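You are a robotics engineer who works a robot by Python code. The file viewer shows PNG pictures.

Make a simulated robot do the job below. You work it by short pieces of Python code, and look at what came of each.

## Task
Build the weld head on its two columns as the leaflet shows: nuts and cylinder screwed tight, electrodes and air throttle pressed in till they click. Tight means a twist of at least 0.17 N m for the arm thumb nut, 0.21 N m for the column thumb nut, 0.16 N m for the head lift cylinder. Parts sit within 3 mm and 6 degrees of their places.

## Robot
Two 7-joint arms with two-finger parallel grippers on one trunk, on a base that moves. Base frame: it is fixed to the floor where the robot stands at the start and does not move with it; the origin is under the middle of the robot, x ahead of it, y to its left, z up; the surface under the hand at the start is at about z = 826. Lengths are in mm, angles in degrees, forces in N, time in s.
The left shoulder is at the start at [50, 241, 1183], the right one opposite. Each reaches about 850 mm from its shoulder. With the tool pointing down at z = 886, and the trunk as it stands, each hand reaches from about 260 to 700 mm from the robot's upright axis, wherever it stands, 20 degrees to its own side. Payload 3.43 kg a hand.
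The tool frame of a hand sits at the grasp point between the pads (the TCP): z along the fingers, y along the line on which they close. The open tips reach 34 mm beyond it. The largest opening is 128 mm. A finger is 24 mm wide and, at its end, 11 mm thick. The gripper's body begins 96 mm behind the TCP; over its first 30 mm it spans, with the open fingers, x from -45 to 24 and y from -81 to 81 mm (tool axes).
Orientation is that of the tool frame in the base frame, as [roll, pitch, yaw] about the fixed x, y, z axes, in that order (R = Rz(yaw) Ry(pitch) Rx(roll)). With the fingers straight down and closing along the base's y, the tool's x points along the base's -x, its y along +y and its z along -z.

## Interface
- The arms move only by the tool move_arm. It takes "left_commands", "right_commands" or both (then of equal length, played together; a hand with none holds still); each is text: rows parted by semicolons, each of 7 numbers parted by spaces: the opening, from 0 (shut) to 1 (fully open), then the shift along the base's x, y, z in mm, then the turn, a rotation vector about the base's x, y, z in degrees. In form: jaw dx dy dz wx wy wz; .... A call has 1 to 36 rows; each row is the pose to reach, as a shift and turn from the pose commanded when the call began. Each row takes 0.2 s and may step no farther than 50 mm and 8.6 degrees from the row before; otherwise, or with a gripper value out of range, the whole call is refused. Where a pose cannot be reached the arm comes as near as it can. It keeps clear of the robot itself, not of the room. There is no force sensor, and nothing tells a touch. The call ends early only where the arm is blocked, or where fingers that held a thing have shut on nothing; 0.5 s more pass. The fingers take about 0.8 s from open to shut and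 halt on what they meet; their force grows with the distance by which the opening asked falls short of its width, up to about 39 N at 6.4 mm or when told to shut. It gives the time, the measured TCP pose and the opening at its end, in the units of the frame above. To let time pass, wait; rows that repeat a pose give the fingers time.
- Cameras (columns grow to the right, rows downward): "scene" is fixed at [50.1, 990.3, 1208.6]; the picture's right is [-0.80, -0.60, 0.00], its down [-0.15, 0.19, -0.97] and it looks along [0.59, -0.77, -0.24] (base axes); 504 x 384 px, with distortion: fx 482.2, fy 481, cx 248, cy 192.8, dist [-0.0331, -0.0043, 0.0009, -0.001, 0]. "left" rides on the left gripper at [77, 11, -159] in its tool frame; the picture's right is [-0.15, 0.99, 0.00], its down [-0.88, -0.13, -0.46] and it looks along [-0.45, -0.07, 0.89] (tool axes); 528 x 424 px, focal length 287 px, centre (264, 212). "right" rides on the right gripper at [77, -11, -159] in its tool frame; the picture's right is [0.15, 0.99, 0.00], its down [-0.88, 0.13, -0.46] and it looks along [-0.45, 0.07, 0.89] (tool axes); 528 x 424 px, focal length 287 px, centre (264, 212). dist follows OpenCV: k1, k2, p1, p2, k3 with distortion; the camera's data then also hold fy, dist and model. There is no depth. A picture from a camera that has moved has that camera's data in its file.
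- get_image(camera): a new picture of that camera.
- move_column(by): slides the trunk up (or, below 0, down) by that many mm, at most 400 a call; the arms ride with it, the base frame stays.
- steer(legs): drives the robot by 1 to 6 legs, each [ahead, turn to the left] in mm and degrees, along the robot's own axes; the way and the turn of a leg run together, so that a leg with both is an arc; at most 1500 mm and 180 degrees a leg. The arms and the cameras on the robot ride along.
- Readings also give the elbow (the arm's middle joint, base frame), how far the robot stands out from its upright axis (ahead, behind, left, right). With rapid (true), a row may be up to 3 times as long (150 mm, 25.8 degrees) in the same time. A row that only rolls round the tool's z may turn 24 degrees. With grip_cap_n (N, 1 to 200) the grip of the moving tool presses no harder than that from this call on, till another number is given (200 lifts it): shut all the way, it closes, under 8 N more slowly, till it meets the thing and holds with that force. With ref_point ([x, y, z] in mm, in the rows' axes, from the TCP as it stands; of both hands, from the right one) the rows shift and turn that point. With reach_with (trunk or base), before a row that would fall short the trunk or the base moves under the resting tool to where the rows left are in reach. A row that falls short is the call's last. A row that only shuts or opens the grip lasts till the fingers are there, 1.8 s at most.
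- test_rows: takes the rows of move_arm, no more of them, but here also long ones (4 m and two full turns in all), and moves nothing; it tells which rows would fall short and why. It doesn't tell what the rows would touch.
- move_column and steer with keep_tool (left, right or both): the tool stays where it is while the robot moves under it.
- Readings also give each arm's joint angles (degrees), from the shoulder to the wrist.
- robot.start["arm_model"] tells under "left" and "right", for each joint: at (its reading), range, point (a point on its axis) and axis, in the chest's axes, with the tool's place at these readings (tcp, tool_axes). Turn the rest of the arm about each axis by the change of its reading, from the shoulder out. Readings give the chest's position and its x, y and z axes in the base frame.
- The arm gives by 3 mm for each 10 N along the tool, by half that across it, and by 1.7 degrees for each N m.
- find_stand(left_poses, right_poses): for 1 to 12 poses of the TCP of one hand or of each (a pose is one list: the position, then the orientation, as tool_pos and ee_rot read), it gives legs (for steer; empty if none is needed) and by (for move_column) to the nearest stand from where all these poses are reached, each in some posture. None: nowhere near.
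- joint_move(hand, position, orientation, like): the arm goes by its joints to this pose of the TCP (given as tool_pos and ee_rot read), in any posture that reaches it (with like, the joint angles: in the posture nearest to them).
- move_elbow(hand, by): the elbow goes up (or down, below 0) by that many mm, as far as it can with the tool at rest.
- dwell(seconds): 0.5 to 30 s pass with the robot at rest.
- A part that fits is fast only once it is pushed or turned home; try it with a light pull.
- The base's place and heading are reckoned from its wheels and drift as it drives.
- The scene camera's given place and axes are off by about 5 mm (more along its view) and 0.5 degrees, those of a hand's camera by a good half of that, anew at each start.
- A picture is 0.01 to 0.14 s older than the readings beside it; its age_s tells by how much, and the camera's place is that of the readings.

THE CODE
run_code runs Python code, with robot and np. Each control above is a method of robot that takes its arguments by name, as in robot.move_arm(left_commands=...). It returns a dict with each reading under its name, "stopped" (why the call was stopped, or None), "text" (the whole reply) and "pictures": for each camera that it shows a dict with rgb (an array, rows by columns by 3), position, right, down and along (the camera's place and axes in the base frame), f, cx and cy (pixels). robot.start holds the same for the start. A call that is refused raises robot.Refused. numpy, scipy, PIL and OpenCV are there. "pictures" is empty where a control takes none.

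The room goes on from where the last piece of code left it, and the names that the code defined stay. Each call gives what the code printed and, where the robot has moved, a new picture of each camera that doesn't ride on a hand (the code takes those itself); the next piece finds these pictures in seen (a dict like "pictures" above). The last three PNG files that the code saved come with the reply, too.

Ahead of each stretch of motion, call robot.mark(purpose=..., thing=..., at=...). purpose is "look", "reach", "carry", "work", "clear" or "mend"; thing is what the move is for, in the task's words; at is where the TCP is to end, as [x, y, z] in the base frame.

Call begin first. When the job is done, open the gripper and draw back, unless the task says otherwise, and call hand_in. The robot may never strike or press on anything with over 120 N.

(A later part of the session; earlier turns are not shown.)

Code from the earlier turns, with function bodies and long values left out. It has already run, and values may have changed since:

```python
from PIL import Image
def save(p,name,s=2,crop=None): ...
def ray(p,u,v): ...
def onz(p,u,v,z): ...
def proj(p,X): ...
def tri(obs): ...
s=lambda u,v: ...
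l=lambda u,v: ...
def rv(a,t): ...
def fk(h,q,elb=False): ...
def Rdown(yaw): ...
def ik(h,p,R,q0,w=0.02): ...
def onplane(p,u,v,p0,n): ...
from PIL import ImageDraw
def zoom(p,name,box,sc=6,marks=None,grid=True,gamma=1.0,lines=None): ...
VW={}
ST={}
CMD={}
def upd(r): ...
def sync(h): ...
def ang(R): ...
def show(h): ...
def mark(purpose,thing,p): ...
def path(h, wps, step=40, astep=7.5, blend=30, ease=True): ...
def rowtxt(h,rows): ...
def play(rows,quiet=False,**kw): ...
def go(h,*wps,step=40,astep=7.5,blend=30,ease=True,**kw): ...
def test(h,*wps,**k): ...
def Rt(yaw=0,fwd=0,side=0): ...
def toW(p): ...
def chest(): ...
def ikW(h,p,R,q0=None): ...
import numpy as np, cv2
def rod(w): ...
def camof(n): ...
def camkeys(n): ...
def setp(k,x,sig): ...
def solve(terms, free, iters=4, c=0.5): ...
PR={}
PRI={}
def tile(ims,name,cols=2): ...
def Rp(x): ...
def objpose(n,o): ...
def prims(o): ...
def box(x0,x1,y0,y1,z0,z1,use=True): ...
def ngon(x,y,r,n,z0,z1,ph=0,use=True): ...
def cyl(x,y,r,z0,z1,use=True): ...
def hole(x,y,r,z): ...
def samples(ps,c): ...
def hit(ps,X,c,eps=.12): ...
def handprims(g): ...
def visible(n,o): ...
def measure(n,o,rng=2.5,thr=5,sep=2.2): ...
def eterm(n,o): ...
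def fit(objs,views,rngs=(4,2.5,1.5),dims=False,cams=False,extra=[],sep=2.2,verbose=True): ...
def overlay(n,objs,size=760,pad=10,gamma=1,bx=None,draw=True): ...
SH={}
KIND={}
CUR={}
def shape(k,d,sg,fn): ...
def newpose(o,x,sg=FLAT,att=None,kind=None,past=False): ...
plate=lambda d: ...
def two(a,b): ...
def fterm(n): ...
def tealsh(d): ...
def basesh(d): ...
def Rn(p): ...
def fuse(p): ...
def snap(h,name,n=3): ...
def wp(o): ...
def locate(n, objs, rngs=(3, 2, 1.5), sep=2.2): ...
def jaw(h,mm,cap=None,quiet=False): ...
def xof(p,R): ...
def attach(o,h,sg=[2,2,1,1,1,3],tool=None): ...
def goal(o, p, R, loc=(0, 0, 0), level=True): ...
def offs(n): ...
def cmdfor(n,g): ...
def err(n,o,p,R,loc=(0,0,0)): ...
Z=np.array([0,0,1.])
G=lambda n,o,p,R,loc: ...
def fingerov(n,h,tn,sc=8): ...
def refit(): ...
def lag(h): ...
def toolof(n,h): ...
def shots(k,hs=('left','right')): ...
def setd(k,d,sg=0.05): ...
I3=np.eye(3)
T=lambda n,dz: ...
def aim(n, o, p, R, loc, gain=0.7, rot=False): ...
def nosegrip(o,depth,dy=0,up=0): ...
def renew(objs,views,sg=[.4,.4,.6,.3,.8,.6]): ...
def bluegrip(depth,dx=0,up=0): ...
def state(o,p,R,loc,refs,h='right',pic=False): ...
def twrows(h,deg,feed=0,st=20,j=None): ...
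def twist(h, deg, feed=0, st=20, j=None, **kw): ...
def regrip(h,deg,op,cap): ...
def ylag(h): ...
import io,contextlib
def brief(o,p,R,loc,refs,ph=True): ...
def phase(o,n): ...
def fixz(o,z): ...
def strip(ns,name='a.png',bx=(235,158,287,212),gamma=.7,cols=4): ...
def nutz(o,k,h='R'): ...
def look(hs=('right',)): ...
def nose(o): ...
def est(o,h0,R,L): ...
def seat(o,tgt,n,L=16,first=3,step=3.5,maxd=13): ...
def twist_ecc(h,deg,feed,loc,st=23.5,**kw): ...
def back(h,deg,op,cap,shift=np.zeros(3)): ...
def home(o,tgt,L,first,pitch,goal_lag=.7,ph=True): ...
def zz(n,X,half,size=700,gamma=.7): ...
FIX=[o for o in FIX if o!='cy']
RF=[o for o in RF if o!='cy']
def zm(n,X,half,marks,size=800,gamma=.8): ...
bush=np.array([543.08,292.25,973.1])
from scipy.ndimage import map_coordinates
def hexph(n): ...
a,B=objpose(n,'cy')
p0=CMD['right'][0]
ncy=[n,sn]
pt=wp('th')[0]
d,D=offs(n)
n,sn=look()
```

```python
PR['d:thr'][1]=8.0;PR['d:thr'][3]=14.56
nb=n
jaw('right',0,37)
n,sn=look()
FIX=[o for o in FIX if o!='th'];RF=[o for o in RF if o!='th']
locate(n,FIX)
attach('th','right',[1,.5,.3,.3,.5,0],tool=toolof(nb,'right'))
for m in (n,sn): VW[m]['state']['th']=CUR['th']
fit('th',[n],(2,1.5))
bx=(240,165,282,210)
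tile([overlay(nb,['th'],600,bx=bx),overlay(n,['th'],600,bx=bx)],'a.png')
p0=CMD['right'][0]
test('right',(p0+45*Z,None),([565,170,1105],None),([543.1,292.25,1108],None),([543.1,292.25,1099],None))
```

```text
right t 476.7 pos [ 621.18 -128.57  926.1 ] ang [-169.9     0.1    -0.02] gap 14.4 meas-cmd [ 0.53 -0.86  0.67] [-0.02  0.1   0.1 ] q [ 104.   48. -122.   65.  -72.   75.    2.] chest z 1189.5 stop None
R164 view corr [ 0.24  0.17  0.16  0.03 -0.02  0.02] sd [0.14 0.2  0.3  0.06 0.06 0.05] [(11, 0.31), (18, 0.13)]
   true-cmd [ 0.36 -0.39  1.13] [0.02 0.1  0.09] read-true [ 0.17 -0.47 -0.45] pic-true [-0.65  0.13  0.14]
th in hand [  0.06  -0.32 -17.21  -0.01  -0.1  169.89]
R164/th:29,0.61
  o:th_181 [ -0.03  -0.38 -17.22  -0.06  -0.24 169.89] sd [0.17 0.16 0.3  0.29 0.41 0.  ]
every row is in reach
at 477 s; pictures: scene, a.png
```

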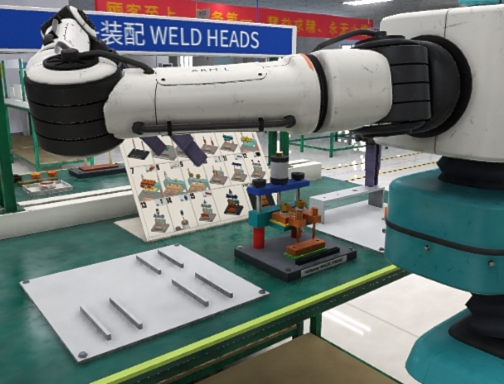

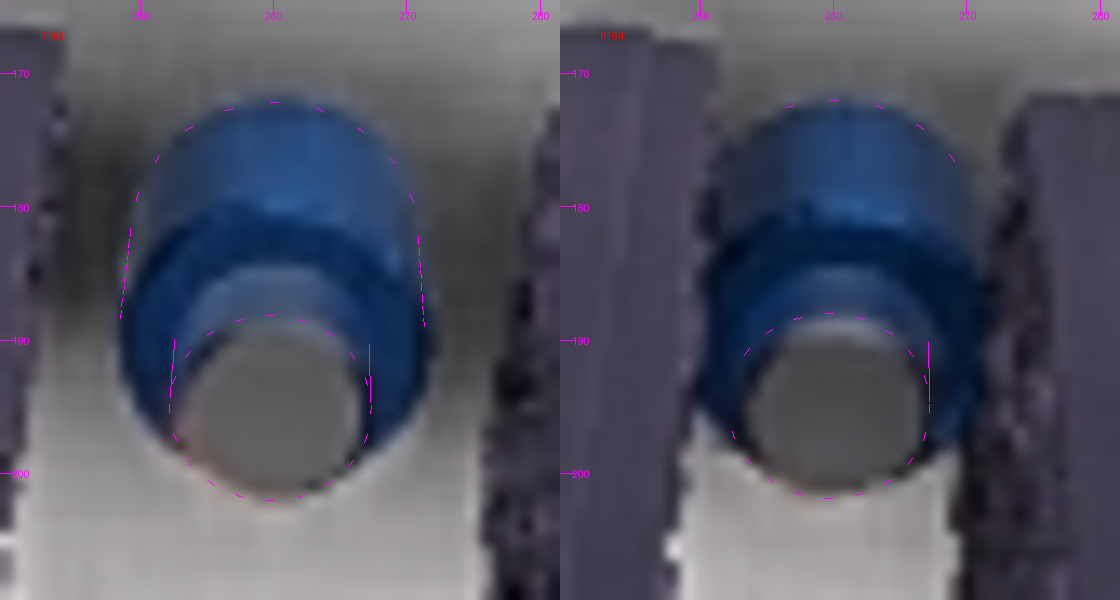

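```python
port=np.array([bush[0],bush[1],1038.1])
mark('carry','air throttle',[port[0],port[1],1078])
go('right',(p0+50*Z,None),([565,170,1105],None),([543.1,291.9,1110],None),([543.1,291.9,1099],None),step=42,blend=16)
ln,n,sn=look(('left','right'))
locate(n,RF);locate(ln,RF)
fit('cy',[n,ln,sn,'S162']+ncy,(2,1.5))
fit('th',[n,'R164'],(2,1.5))
port=wp('cy')[0]
e=err(n,'th',port,I3,(0,0,-22.56))
a,B=objpose(n,'th');ms=[a+B@[0,0,-z] for z in (22.56,32.56)]+[port]
tile([zm(sn,port+8*Z,20,ms,700),zm(ln,port+8*Z,24,ms,700),overlay(n,['cy','th'],700,gamma=.6),overlay(ln,['cy','th'],700,gamma=.6)],'a.png')
```

```text
right t 480.1 pos [ 543.99  291.7  1099.1 ] ang [-169.9     0.1    -0.02] gap 14.4 meas-cmd [ 0.89 -0.2   0.1 ] [-0.02  0.1   0.1 ] q [ 121.    5. -109.   73.  -56.   86.   51.] chest z 1190.1 stop None
R165 view corr [ 0.02  0.48 -0.36 -0.05 -0.01  0.03] sd [0.16 0.15 0.2  0.03 0.04 0.03] [(22, 0.48), (14, 0.17), (27, 0.11), (6, 0.13), (20, 0.14), (5, 1.02), (4, 1.01), (26, 0.47), (8, 0.5), (6, 0.34), (41, 0.25)]
   true-cmd [ 0.13  0.29 -0.55] [-0.03  0.09  0.12] read-true [ 0.77 -0.5   0.65] pic-true [-0.8  -0.46  0.07]
L165 view corr [ 0.44  0.82 -0.9   0.11 -0.    0.09] sd [0.21 0.23 0.24 0.03 0.04 0.03] [(96, 0.54), (12, 0.24), (29, 0.14), (24, 0.31), (59, 0.33), (40, 0.43), (21, 0.32), (55, 0.39), (44, 0.53), (74, 0.27), (39, 0.59)]
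   true-cmd [0.19 0.52 0.02] [ 0.28 -0.08 -0.18] read-true [-1.1  -1.13  1.18] pic-true [ 0.21 -0.51  0.61]
R165/cy:47,0.42 L165/cy:78,0.50 S165/cy:79,0.41 S162/cy:79,0.41 R161/cy:69,0.26 S161/cy:51,0.63
  o:cy_180 [ 543.14  292.19 1038.6     0.      0.      0.  ] sd [0.06 0.05 0.1  0.   0.   0.  ]
R165/th:22,0.51 R164/th:21,0.26
  o:th_181 [ -0.02  -0.22 -17.21  -0.07  -0.41 169.89] sd [0.15 0.14 0.29 0.29 0.36 0.  ]
   th minus target [ 0.17  0.17 20.09] [-0.11 -0.32  0.01]
at 480 s; pictures: scene, a.png
```

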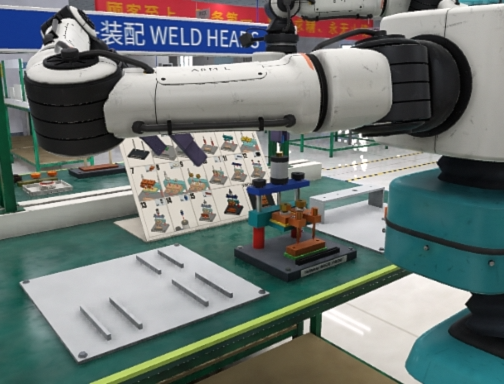

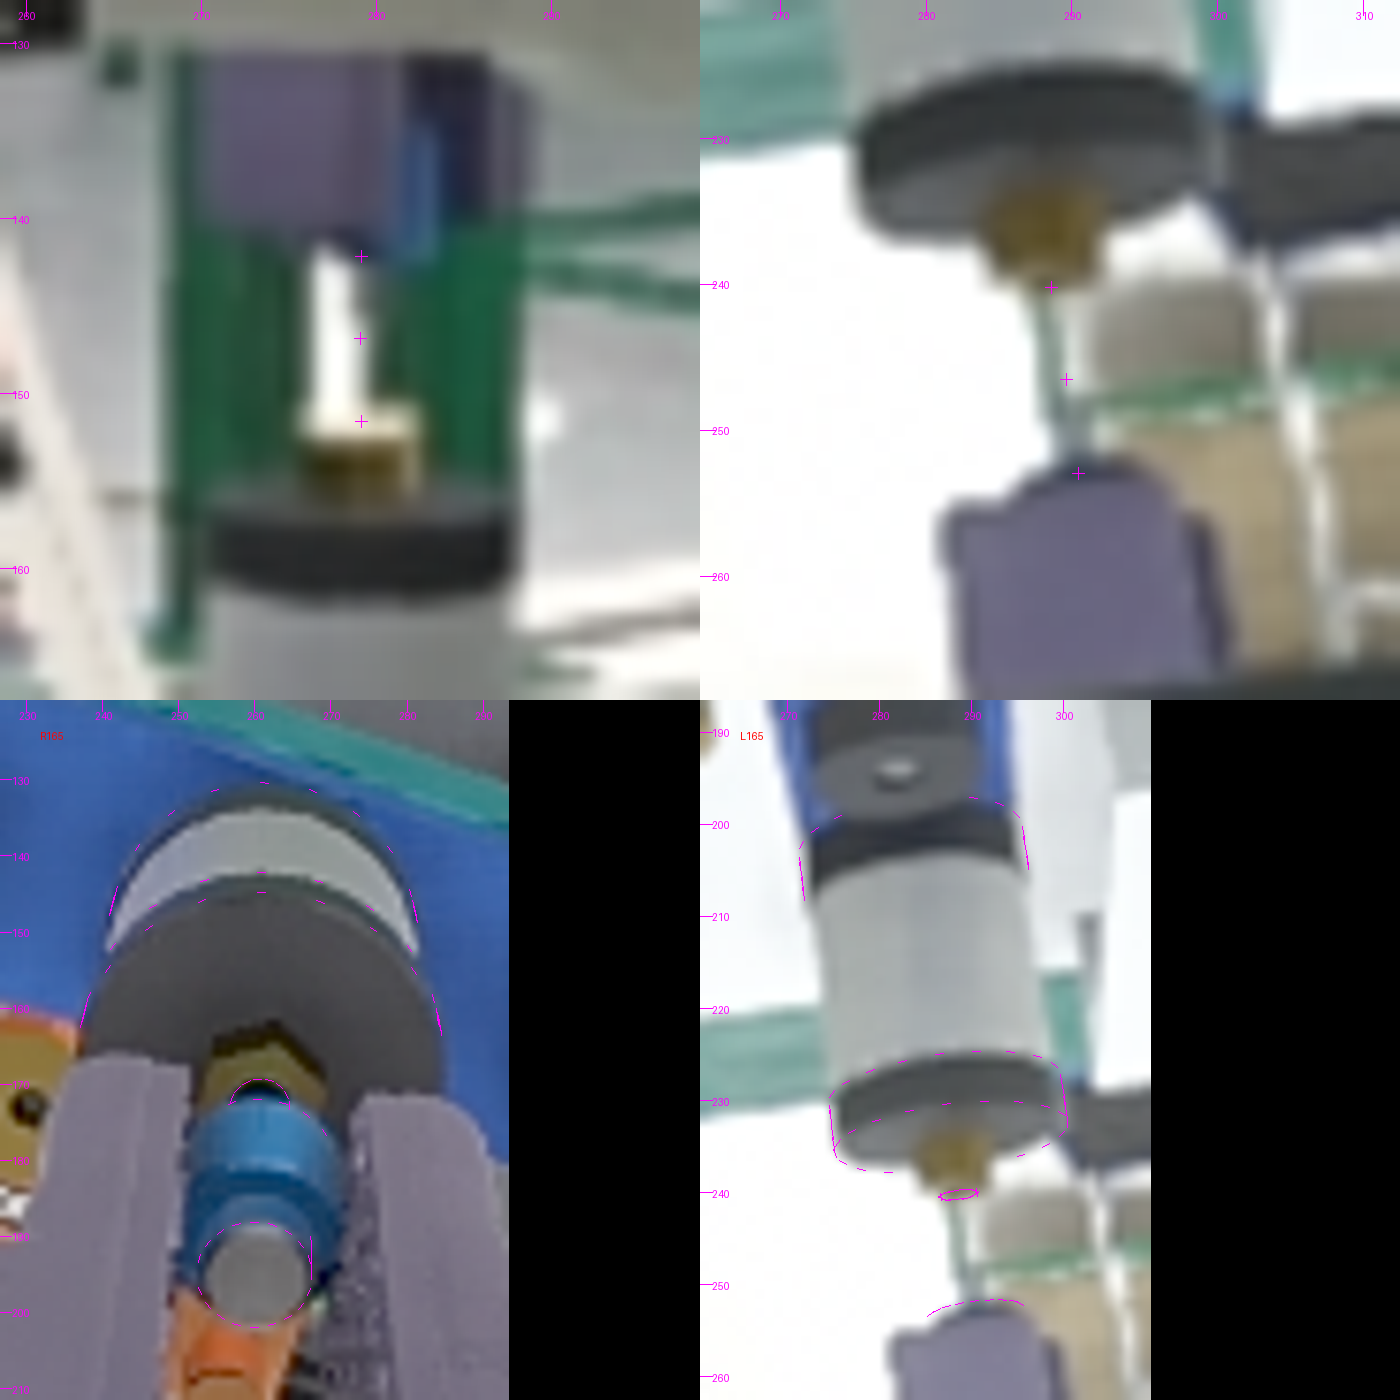

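```python
Lt=22.56
PRI[CUR['th'][0]]=(PR[CUR['th'][0]].copy(),np.array([.3,.2,.5,.2,.3,0]))
if 'cy' not in RF: RF.append('cy')
l_old,s_old=ln,sn
go('right',aim(n,'th',port+11*Z,I3,(0,0,-Lt),.7),step=8)
def thstate():
    ln,n,sn=look(('left','right'))
    with contextlib.redirect_stdout(io.StringIO()):
        locate(n,RF);locate(ln,RF)
    e=err(n,'th',port,I3,(0,0,-Lt));print(n,'lag',offs(n)[0],'read z',ST['right'][0][2],'gap',ST['rightg'])
    a,B=objpose(n,'th');ms=[a+B@[0,0,-z] for z in (Lt,Lt+8)]+[port]
    tile([zm(sn,port+8*Z,16,ms,500),zm(ln,port+8*Z,18,ms,500),overlay(n,['cy','th'],500,gamma=.6,bx=(230,145,292,207))],'a.png',3)
    return ln,n,sn,e
ln,n,sn,e=thstate()
dimg=np.clip(128+2*(VW[s_old]['rgb'].astype(int)-VW['S162']['rgb']),0,255).astype(np.uint8)
c=camof(s_old);a,B=objpose('R165','th')
zoom({'rgb':dimg},'b.png',(262,130,296,164),16,marks=[proj(c,a+B@[0,0,-z]) for z in (Lt,Lt+8)]);
```

```text
right t 481.0 pos [ 542.1   291.83 1091.  ] ang [-169.9     0.1    -0.02] gap 14.4 meas-cmd [-0.88  0.04  1.09] [-0.02  0.1   0.1 ] q [ 121.    5. -109.   74.  -56.   85.   51.] chest z 1190.1 stop None
   th minus target [ 0.15  0.09 12.21] [-0.12 -0.32 -0.  ]
R166 lag [0.23 0.34 0.66] read z 1091.0 gap 14.4
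at 481 s; pictures: scene, a.png, b.png
```

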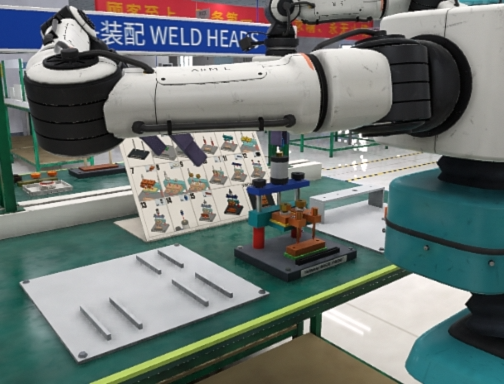

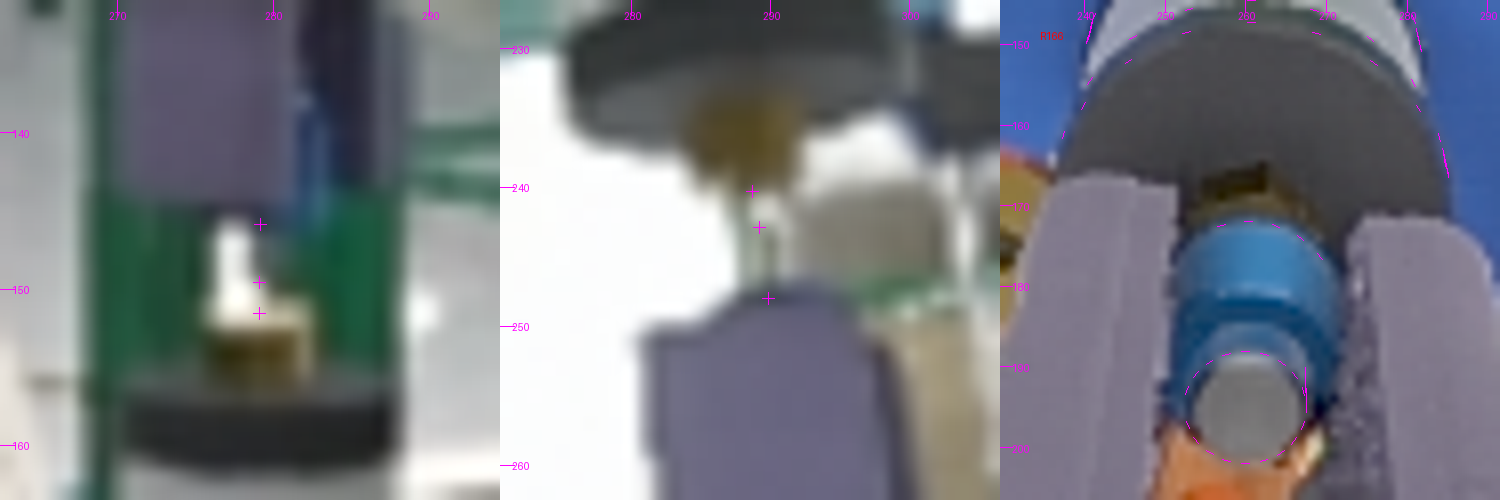

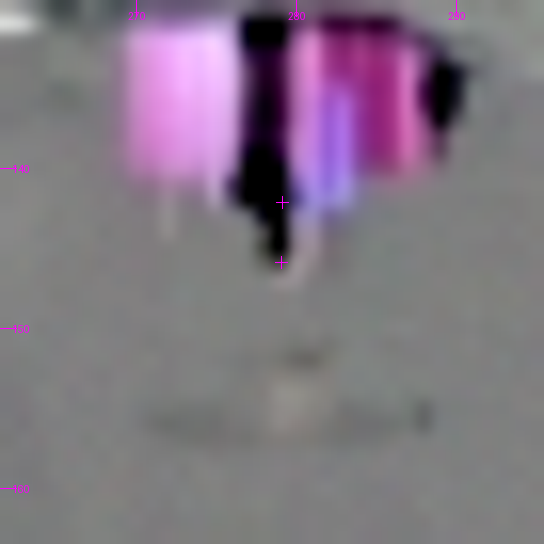

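```python
mark('work','air throttle',[port[0],port[1],1078])
go('right',(CMD['right'][0]-8.5*Z-.5*e*[1,1,0],None),step=4)
ln,n,sn,e=thstate()
```

```text
right t 482.1 pos [ 542.46  292.02 1082.3 ] ang [-169.8     0.21    0.06] gap 14.4 meas-cmd [-0.45  0.29  0.89] [0.06 0.21 0.2 ] q [ 120.    5. -110.   74.  -57.   84.   52.] chest z 1190.1 stop None
   th minus target [ 0.18 -0.05  3.46] [-0.1  -0.21  0.02]
R167 lag [0.41 0.23 0.41] read z 1082.3 gap 14.4
at 482 s; pictures: scene, a.png
```

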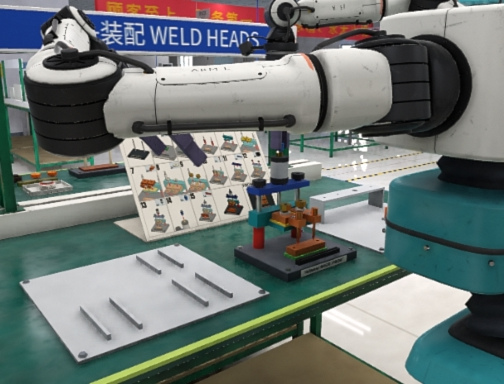

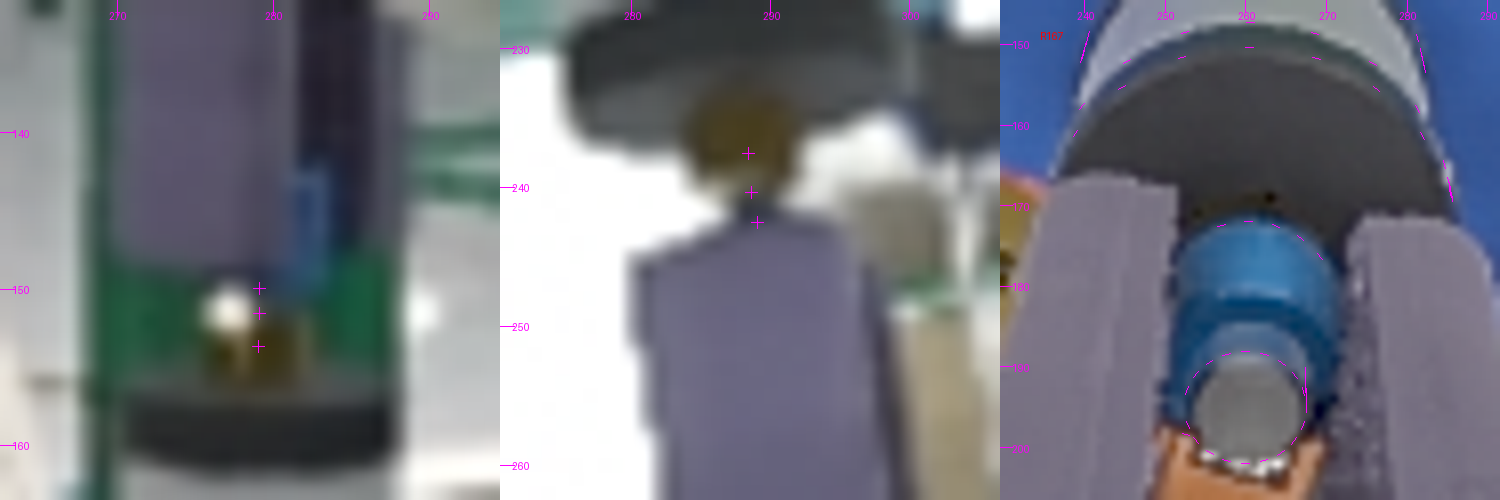

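```python
zfree=CMD['right'][0][2]
go('right',(CMD['right'][0]-11.5*Z,None),step=3)
ln,n,sn,e=thstate()
```

```text
right t 483.6 pos [ 541.2  291.7 1078.9] ang [-169.9     0.02    0.1 ] gap 14.4 meas-cmd [-1.7  -0.04  8.99] [0.1  0.02 0.1 ] q [ 120.    6. -110.   75.  -57.   83.   52.] chest z 1188.9 stop None
   th minus target [-0.35  0.11 -0.1 ] [-0.06 -0.5  -0.01]
R168 lag [-0.32  0.36  8.35] read z 1078.9 gap 14.4
at 484 s; pictures: scene, a.png
```

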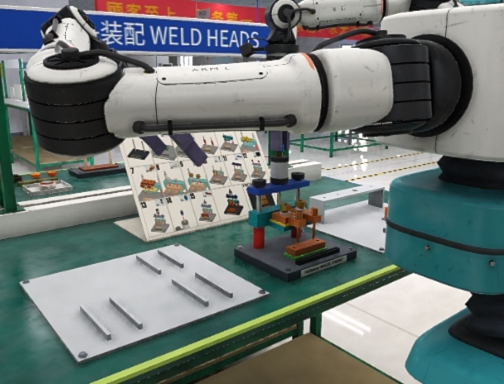

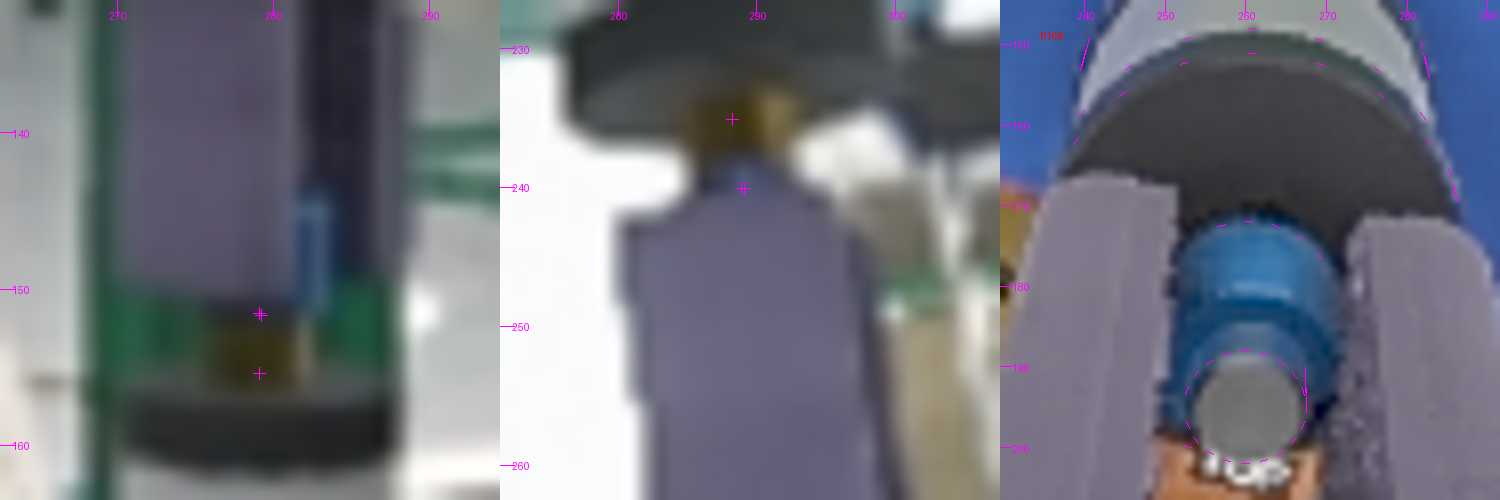

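```python
go('right',(CMD['right'][0]+11.2*Z,None),step=4)
ln,n,sn,e=thstate()
```

```text
right t 484.7 pos [ 541.47  291.87 1078.9 ] ang [-169.8     0.2    -0.04] gap 14.4 meas-cmd [-1.44  0.13 -2.21] [-0.04  0.2   0.2 ] q [ 120.    6. -110.   75.  -57.   84.   52.] chest z 1190.1 stop None
   th minus target [-0.32  0.27 -0.15] [-0.2  -0.24  0.04]
R169 lag [-0.11  0.62 -2.9 ] read z 1078.9 gap 14.4
at 485 s; pictures: scene, a.png
```

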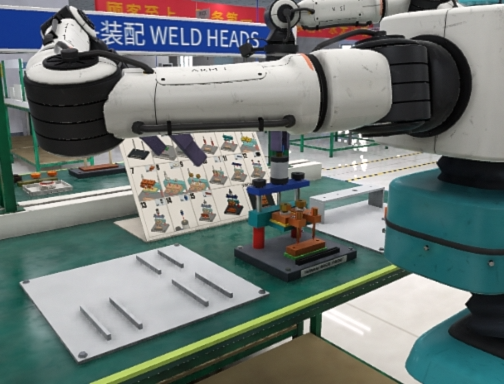

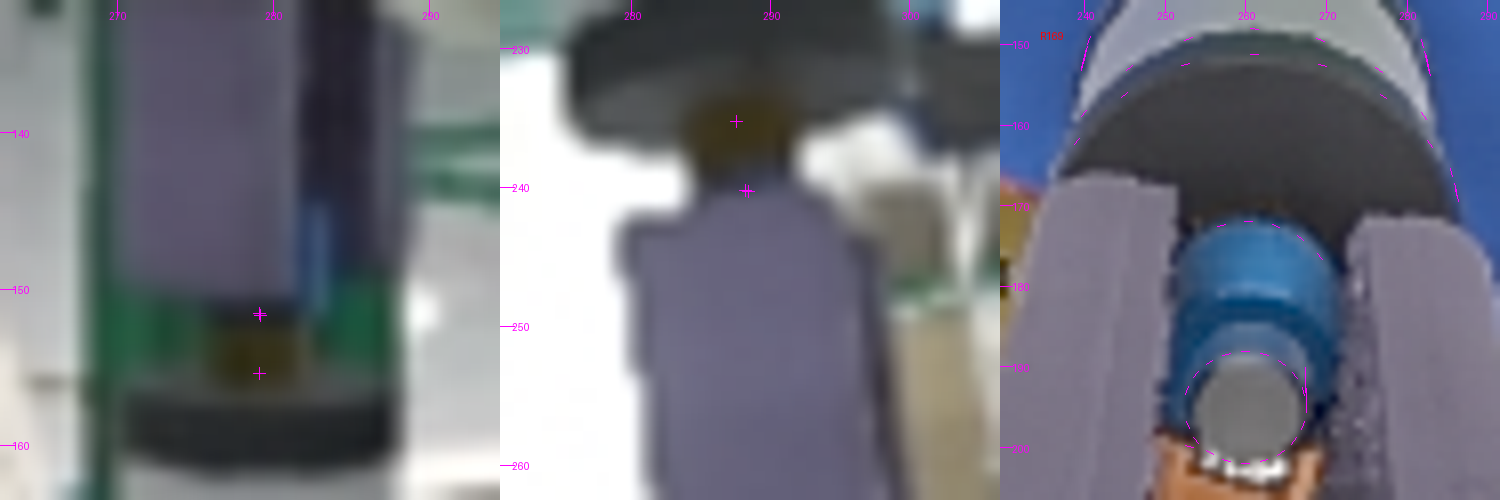

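```python
A1=tri([(camof('R140'),163.0,113),(camof('R16'),123,151.5),(camof('R162'),170,232)]);A2=tri([(camof('R140'),138.5,206.5),(camof('R16'),27.5,113.7),(camof('R162'),271.5,260)]);print(A1,A2)
ctr=(A1[0]+A2[0])/2
shape('guard',[4,108,ctr[2]-824.2],[1,3,3],lambda d:[box(-d[0]/2,d[0]/2,-d[1]/2,d[1]/2,-d[2]+10,0)])
newpose('gd',[ctr[0],ctr[1],ctr[2],0,0,0],[3,3,3,0,5,3],kind='guard',past=True)
gv=['R140','R141','R162','R163','R16','R14','R11','R3','R0','R34']
fit('gd',gv,(3,2,1.5),dims=True)
tile([overlay(m,['gd'],520) for m in gv[:9]],'a.png',3)
```

```text
(array([521.2, -63.2, 857.6]), [0.6, 0.5, 0.6]) (array([ 520.6, -172.2,  857.5]), [0.5, 0.5, 0.1])
R140/gd:69,0.31 R141/gd:68,0.40 R162/gd:23,0.23 R163/gd:14,0.23 R16/gd:63,0.17 R14/gd:17,0.21 R11/gd:44,0.40 R3/gd:41,0.51 R0/gd:59,0.14 R34/gd:14,0.96
  d:guard [  3.5  109.18  36.79] sd [0.08 0.1  0.25]
  o:gd_182 [ 520.92 -117.28  860.01    0.      2.28   -0.19] sd [0.05 0.07 0.12 0.   0.23 0.08]
at 485 s; pictures: a.png
```

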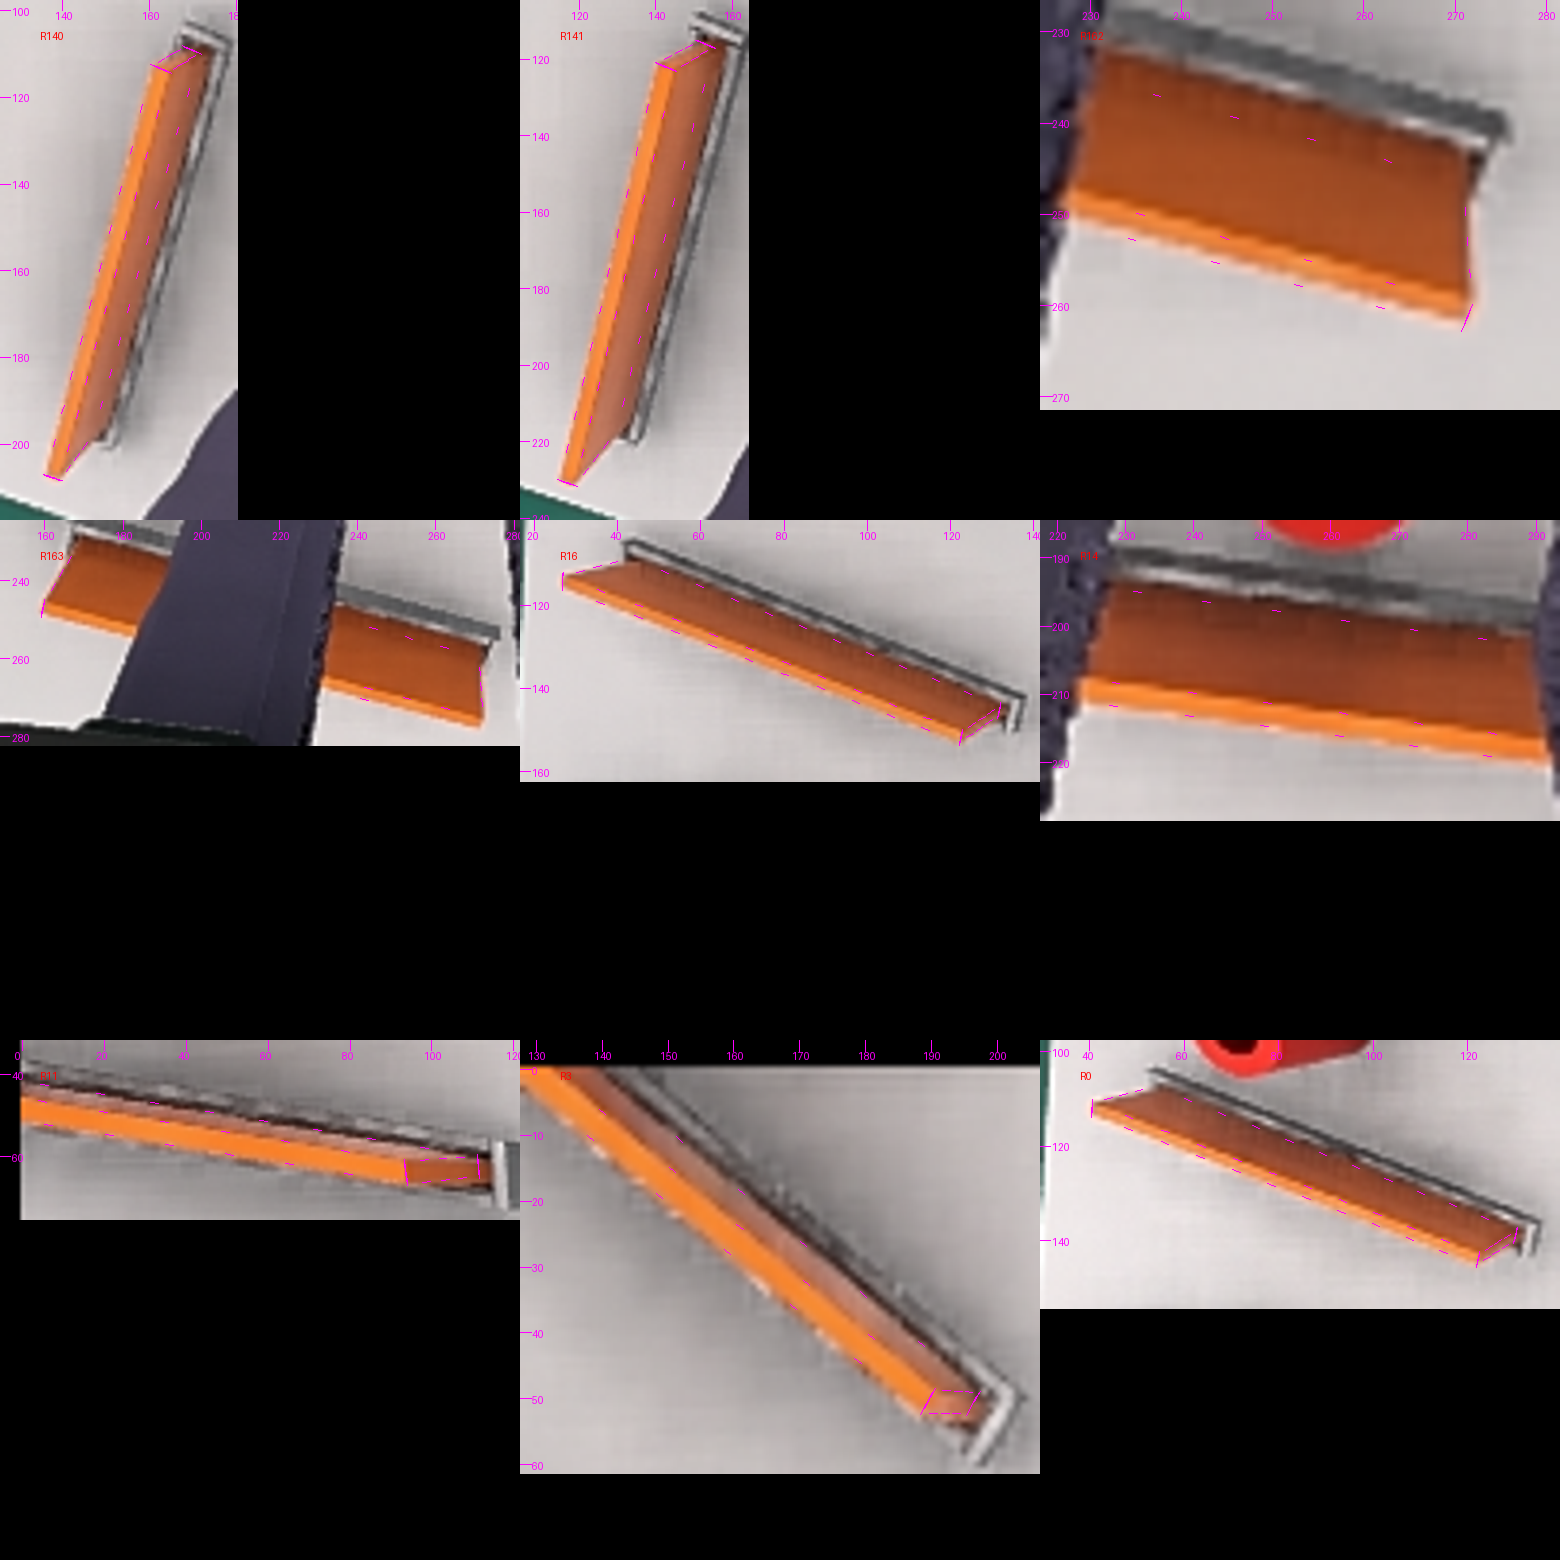

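```python
SH['guard']=lambda d:[box(-d[0]/2,d[0]/2,-d[1]/2,d[1]/2,-d[2]+10,0,'ts')]
PR[CUR['gd'][0]][4]=0
fit('gd',gv[:9],(2,1.5),dims=True)
print(SH[KIND['base']](PR['d:'+KIND['base']]),wp('base'))
ps=np.array([420,293,848.])
L=[]
for m in VW:
    if m[0]=='S': continue
    c=camof(m);d=(ps-c['position'])@c['along']
    if d<=0: continue
    uv=proj(c,ps)
    if 10<uv[0]<518 and 10<uv[1]<270: L.append((round(float(np.linalg.norm(ps-c['position']))),m,uv.round(),c['position'].round()))
L.sort(key=lambda t:t[0])
for l in L: 
    if abs(l[3][0]-420)<130: print(l)
```

```text
ay([ 378.,  306., 1109.]))
(266, 'R67', array([271.,  55.]), array([ 424.,  289., 1114.]))
(266, 'R102', array([293., 118.]), array([ 375.,  262., 1109.]))
(268, 'R58', array([265.,  55.]), array([ 422.,  293., 1116.]))
(268, 'R103', array([293., 117.]), array([ 377.,  262., 1111.]))
(269, 'R38', array([248.,  54.]), array([ 420.,  307., 1116.]))
(269, 'R51', array([265.,  55.]), array([ 422.,  293., 1117.]))
(269, 'R66', array([307.,  67.]), array([ 438.,  265., 1115.]))
(270, 'R41', array([300.,  65.]), array([ 419.,  263., 1117.]))
(270, 'R84', array([217.,  68.]), array([ 439.,  324., 1116.]))
(271, 'R68', array([199.,  79.]), array([ 426.,  348., 1114.]))
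(272, 'L23', array([248.,  61.]), array([ 422.,  306., 1119.]))
(272, 'R94', array([242., 107.]), array([ 377.,  307., 1116.]))
(274, 'R65', array([335.,  93.]), array([ 461.,  247., 1115.]))
(274, 'R85', array([196.,  85.]), array([ 456.,  337., 1116.]))
(275, 'R101', array([292., 115.]), array([ 376.,  261., 1117.]))
(276, 'R59', array([190.,  90.]), array([ 431.,  357., 1116.]))
(277, 'L32', array([230., 113.]), array([ 380.,  329., 1120.]))
(277, 'R52', array([191.,  90.]), array([ 431.,  357., 1117.]))
(277, 'R57', array([336.,  98.]), array([ 465.,  245., 1117.]))
(278, 'R37', array([250.,  55.]), array([ 419.,  305., 1125.]))
(278, 'R50', array([336.,  97.]), array([ 466.,  245., 1118.]))
(279, 'R40', array([300.,  64.]), array([ 419.,  262., 1126.]))
(279, 'R48', array([336.,  96.]), array([ 464.,  246., 1119.]))
(279, 'R86', array([181., 107.]), array([ 476.,  344., 1116.]))
(280, 'L5', array([257., 111.]), array([ 382.,  306., 1125.]))
(280, 'L27', array([280., 104.]), array([ 383.,  280., 1125.]))
(281, 'L22', array([249.,  61.]), array([ 422.,  306., 1128.]))
(281, 'R45', array([336.,  96.]), array([ 464.,  245., 1121.]))
(284, 'R44', array([335.,  96.]), array([ 464.,  245., 1124.]))
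(285, 'R87', array([174., 132.]), array([ 496.,  347., 1117.]))
(287, 'R69', array([173., 145.]), array([ 469.,  387., 1114.]))
(287, 'R83', array([349., 144.]), array([ 465.,  202., 1117.]))
(288, 'R81', array([348., 145.]), array([ 464.,  201., 1117.]))
(289, 'R79', array([348., 144.]), array([ 464.,  201., 1118.]))
(290, 'R43', array([334.,  95.]), array([ 465.,  245., 1130.]))
(290, 'R49', array([349., 151.]), array([ 510.,  241., 1119.]))
(290, 'R77', array([348., 144.]), array([ 464.,  201., 1119.]))
(290, 'R88', array([174., 156.]), array([ 517.,  343., 1117.]))
(291, 'L26', array([280., 103.]), array([ 383.,  283., 1137.]))
(291, 'L31', array([234., 111.]), array([ 383.,  328., 1134.]))
(291, 'R75', array([348., 143.]), array([ 463.,  201., 1121.]))
(292, 'R47', array([348., 151.]), array([ 511.,  242., 1121.]))
(293, 'R60', array([176., 165.]), array([ 486.,  390., 1117.]))
(293, 'R64', array([345., 170.]), array([ 526.,  246., 1117.]))
(294, 'R74', array([347., 143.]), array([ 463.,  201., 1124.]))
(295, 'R53', array([177., 164.]), array([ 486.,  391., 1118.]))
(296, 'R89', array([181., 178.]), array([ 536.,  334., 1118.]))
(297, 'R63', array([338., 186.]), array([ 539.,  254., 1117.]))
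(298, 'R56', array([338., 185.]), array([ 538.,  254., 1119.]))
(299, 'R82', array([333., 193.]), array([ 510.,  197., 1117.]))
(300, 'R80', array([332., 192.]), array([ 510.,  197., 1118.]))
(301, 'R46', array([182., 177.]), array([ 499.,  391., 1121.]))
(301, 'R78', array([332., 192.]), array([ 510.,  197., 1119.]))
(303, 'R70', array([200., 206.]), array([ 529.,  384., 1116.]))
(303, 'R76', array([332., 192.]), array([ 509.,  196., 1121.]))
(308, 'R61', array([219., 219.]), array([ 546.,  370., 1118.]))
(309, 'R54', array([220., 218.]), array([ 547.,  370., 1119.]))
(317, 'R36', array([251.,  56.]), array([ 418.,  307., 1164.]))
(324, 'R93', array([245., 101.]), array([ 374.,  308., 1168.]))
(325, 'R100', array([287., 109.]), array([ 372.,  262., 1168.]))
(328, 'R122', array([346.,  24.]), array([ 502.,  283., 1165.]))
(329, 'R120', array([344.,  24.]), array([ 503.,  284., 1167.]))
(330, 'R118', array([344.,  24.]), array([ 502.,  283., 1167.]))
(331, 'R116', array([345.,  24.]), array([ 502.,  284., 1168.]))
(332, 'R114', array([345.,  23.]), array([ 503.,  285., 1170.]))
(334, 'R113', array([344.,  23.]), array([ 503.,  285., 1171.]))
(337, 'R112', array([344.,  23.]), array([ 503.,  285., 1174.]))
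(338, 'R158', array([285.,  11.]), array([ 468.,  280., 1182.]))
(343, 'R121', array([384., 101.]), array([ 548.,  272., 1166.]))
(344, 'R117', array([384.,  99.]), array([ 547.,  271., 1166.]))
(344, 'R119', array([384., 100.]), array([ 548.,  272., 1166.]))
(346, 'R111', array([340.,  26.]), array([ 502.,  284., 1185.]))
(346, 'R115', array([384.,  98.]), array([ 547.,  273., 1169.]))
(351, 'R123', array([138., 130.]), array([ 508.,  415., 1165.]))
(351, 'R130', array([385., 118.]), array([ 497.,  177., 1170.]))
(351, 'R153', array([359.,  73.]), array([ 499.,  229., 1183.]))
(352, 'R151', array([359.,  73.]), array([ 499.,  230., 1185.]))
(354, 'R129', array([383., 117.]), array([ 496.,  177., 1173.]))
(354, 'R149', array([358.,  73.]), array([ 499.,  230., 1187.]))
(355, 'R147', array([358.,  73.]), array([ 499.,  230., 1188.]))
(356, 'R146', array([358.,  73.]), array([ 499.,  230., 1189.]))
(360, 'R144', array([358.,  72.]), array([ 500.,  230., 1194.]))
(360, 'R145', array([358.,  72.]), array([ 500.,  230., 1194.]))
(364, 'R128', array([380., 116.]), array([ 497.,  177., 1184.]))
(364, 'R134', array([363., 191.]), array([ 542.,  162., 1165.]))
(365, 'R124', array([159., 188.]), array([ 546.,  423., 1165.]))
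(365, 'R133', array([363., 189.]), array([ 542.,  161., 1166.]))
(366, 'R132', array([363., 189.]), array([ 542.,  161., 1167.]))
(366, 'R152', array([366., 146.]), array([ 546.,  215., 1183.]))
(367, 'R131', array([362., 189.]), array([ 542.,  162., 1169.]))
(369, 'R148', array([366., 144.]), array([ 546.,  216., 1186.]))
(369, 'R150', array([365., 145.]), array([ 547.,  215., 1185.]))
(371, 'R15', array([330.,  25.]), array([ 466.,  227., 1211.]))
(415, 'R143', array([344.,  71.]), array([ 499.,  230., 1250.]))
(419, 'R2', array([276.,  57.]), array([ 430.,  277., 1266.]))
(421, 'R1', array([228.,  45.]), array([ 427.,  342., 1266.]))
(429, 'R20', array([411., 184.]), array([ 367.,   57., 1203.]))
(429, 'R21', array([411., 185.]), array([ 366.,   58., 1203.]))
(429, 'R24', array([411., 184.]), array([ 366.,   58., 1203.]))
(429, 'R26', array([411., 184.]), array([ 366.,   58., 1203.]))
(429, 'R31', array([411., 184.]), array([ 366.,   58., 1203.]))
(430, 'R16', array([411., 185.]), array([ 366.,   58., 1204.]))
(430, 'R22', array([411., 184.]), array([ 366.,   57., 1204.]))
(430, 'R23', array([411., 184.]), array([ 366.,   57., 1204.]))
(430, 'R27', array([411., 184.]), array([ 366.,   57., 1204.]))
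(430, 'R28', array([411., 184.]), array([ 366.,   57., 1204.]))
(430, 'R29', array([411., 184.]), array([ 366.,   57., 1203.]))
(432, 'R3', array([502., 191.]), array([ 489.,   -4., 1154.]))
(432, 'R5', array([502., 191.]), array([ 489.,   -4., 1154.]))
(432, 'R6', array([502., 191.]), array([ 489.,   -4., 1154.]))
(432, 'R8', array([502., 191.]), array([ 489.,   -4., 1154.]))
(432, 'R9', array([502., 192.]), array([ 488.,   -4., 1154.]))
(474, 'R0', array([372., 172.]), array([ 351.,   81., 1267.]))
(541, 'L165', array([207., 148.]), array([ 543.,  722., 1155.]))
(541, 'L166', array([207., 148.]), array([ 543.,  722., 1154.]))
(541, 'L167', array([207., 148.]), array([ 543.,  722., 1154.]))
(541, 'L168', array([207., 147.]), array([ 543.,  722., 1154.]))
(542, 'L110', array([208., 148.]), array([ 543.,  723., 1154.]))
(542, 'L111', array([207., 148.]), array([ 543.,  723., 1154.]))
(542, 'L128', array([207., 147.]), array([ 543.,  723., 1154.]))
(542, 'L143', array([207., 148.]), array([ 543.,  722., 1154.]))
(542, 'L145', array([207., 148.]), array([ 543.,  722., 1154.]))
(542, 'L169', array([207., 148.]), array([ 544.,  723., 1154.]))
(601, 'L2', array([105., 160.]), array([ 313.,  601., 1352.]))
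at 485 s; pictures: none, as the robot has not moved
```

```python
print(PR[CUR['gd'][0]],PR['d:guard'],PR['d:'+KIND['base']])
def rect(m,z,u0=408,u1=432,v0=228,v1=358,s=10):
    c=camof(m);U,V=np.meshgrid(np.arange(u0,u1,1/s),np.arange(v0,v1,1/s),indexing='ij')
    uv=proj(c,np.stack([U.ravel(),V.ravel(),np.full(U.size,z)],1))
    return np.stack([map_coordinates(c['rgb'][...,k].astype(float),[uv[:,1],uv[:,0]],order=3).reshape(U.shape) for k in range(3)],-1)
ims=[]
for m in ('R67','R38','R41','L23','R102','R50'):
    a=rect(m,848.5);im=Image.fromarray((255*(np.clip(a/140,0,1))**.6).astype(np.uint8));d=ImageDraw.Draw(im)
    for u in range(410,432,2): d.line([0,(u-408)*10,12,(u-408)*10],fill=(255,0,255));d.text((14,(u-408)*10-5),str(u),fill=(255,0,255))
    for v in range(230,358,5): d.line([(v-228)*10,0,(v-228)*10,10],fill=(255,0,255));d.text(((v-228)*10-8,12),str(v),fill=(255,0,255))
    d.text((60,30),m,fill=(255,0,0));ims.append(im)
tile(ims,'a.png',1)
```

```text
[ 520.89 -117.21  860.07    0.     -0.32   -0.23] [  3.48 109.22  33.35] [138.79  29.72 199.28  18.65   5.55 120.     3.86 145.45  86.39   2.27
  17.35 127.14 118.11  58.26   9.79]
at 485 s; pictures: a.png
```

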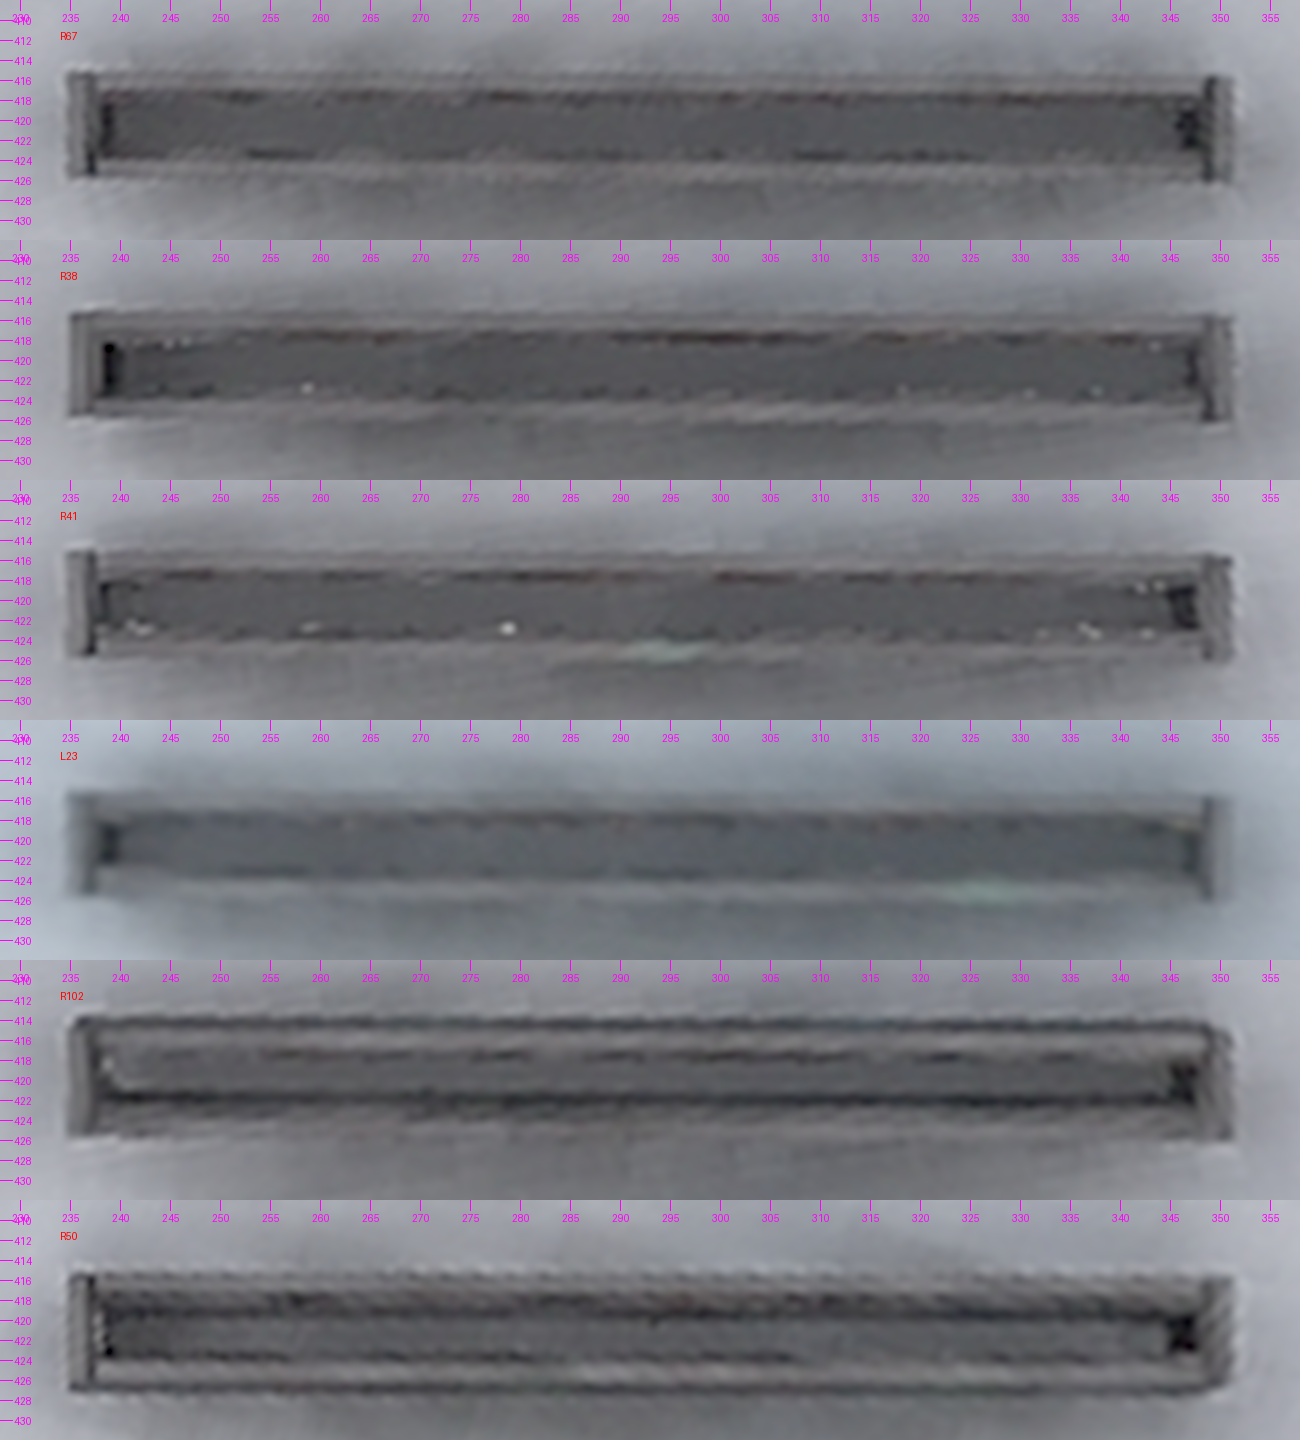

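```python
pg,Rg=wp('gd');slot=np.array([420.75,293.05,838.8])
p0=CMD['right'][0]
wps=[([p0[0],p0[1],1118],None,26),([535,190,1105],Rt(-130),60),([pg[0],-90,975],Rt(-15),120),([pg[0],pg[1],935],Rt(-.2),122),([pg[0],pg[1],905],None,122)]
q=None
for w in wps+[([pg[0],pg[1],877],Rt(0)),([440,100,920],Rt(0)),([420.75,293,915],Rt(0)),([420.75,293,892],Rt(0))]:
    R_=w[1] if w[1] is not None else (R_ if q is not None else CMD['right'][1])
    r_=ikW('right',w[0],R_,q);print(r_);q=r_[0]
rows=path('right',wps,step=45,astep=7.8,blend=14);print(len(rows))
t=robot.test_rows(right_commands=rowtxt('right',rows[::2]+[(np.array(p_,float),Rt(0),.9) for p_ in ([pg[0],pg[1],877],[440,100,920],[420.75,293,915],[420.75,293,892])]))['text'];print(t)
```

```text
(array([ 122.,    5., -108.,   71.,  -55.,   88.,   50.]), 0.0)
(array([ 121.,   24., -105.,   88.,  -62.,   90.,   10.]), 0.0)
(array([ 112.,   65., -114.,   98.,  -82.,   84., -134.]), 0.0)
(array([ 108.,   67., -116.,   96.,  -84.,   80., -153.]), 0.0)
(array([ 104.,   67., -118.,   95.,  -86.,   75., -153.]), 0.0)
(array([ 101.,   66., -119.,   94.,  -87.,   71., -153.]), 0.0)
(array([ 105.,   47., -114.,  122.,  -88.,   74., -108.]), 0.0)
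(array([ 100.,   11., -107.,  107.,  -85.,   73.,  -86.]), 0.0)
(array([  98.,   11., -109.,  107.,  -88.,   71.,  -86.]), 0.0)
26
every row is in reach
at 485 s; pictures: scene
```

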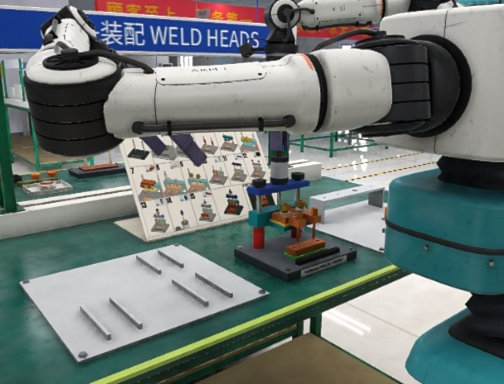

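```python
mark('clear','air throttle',[p0[0],p0[1],1118])
jaw('right',24,quiet=True)
newpose('th',[port[0],port[1],port[2]+Lt,0,0,0],[.5,.5,1,0,0,0])
mark('reach','guard',[pg[0],pg[1],877.5])
go('right',*wps,step=45,astep=7.8,blend=14)
ln,n,sn=look(('left','right'));locate(n,FIX+['gd'])
fit('gd',gv[:9]+[n],(2,1.5),dims=True)
print(toolof(n,'right')[0]-wp('gd')[0])
save(VW[n],'a.png',2)
tile([zz(sn,port-25*Z,32,600),zz(ln,port-25*Z,36,600)],'b.png')
```

```text
right t 491.4 pos [ 520.46 -117.74  904.5 ] ang [-0.2 -0.1 -0.3] gap 122.2 meas-cmd [-0.43 -0.52 -0.5 ] [-0.3 -0.1 -0. ] q [ 100.   68. -111.   96.  -88.   78. -153.] chest z 1189.4 stop None
R170 view corr [ 0.17  0.56  0.55  0.04 -0.01  0.  ] sd [0.12 0.1  0.19 0.05 0.07 0.06] [(9, 0.36), (46, 0.15)]
   true-cmd [-0.84  0.01 -0.04] [-0.12 -0.1  -0.01] read-true [ 0.41 -0.54 -0.46] pic-true [-0.76 -0.57 -0.65]
R140/gd:49,0.14 R141/gd:49,0.18 R162/gd:21,0.14 R163/gd:12,0.10 R16/gd:43,0.12 R14/gd:12,0.19 R11/gd:28,0.24 R3/gd:26,0.21 R0/gd:43,0.09 R170/gd:46,0.14
  d:guard [  3.46 109.24  33.35] sd [0.08 0.09 3.  ]
  o:gd_182 [ 520.88 -117.24  860.04    0.     -0.36   -0.22] sd [0.04 0.05 0.1  0.   0.47 0.07]
[-0.84  0.03 44.92]
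at 491 s; pictures: scene, a.png, b.png
```

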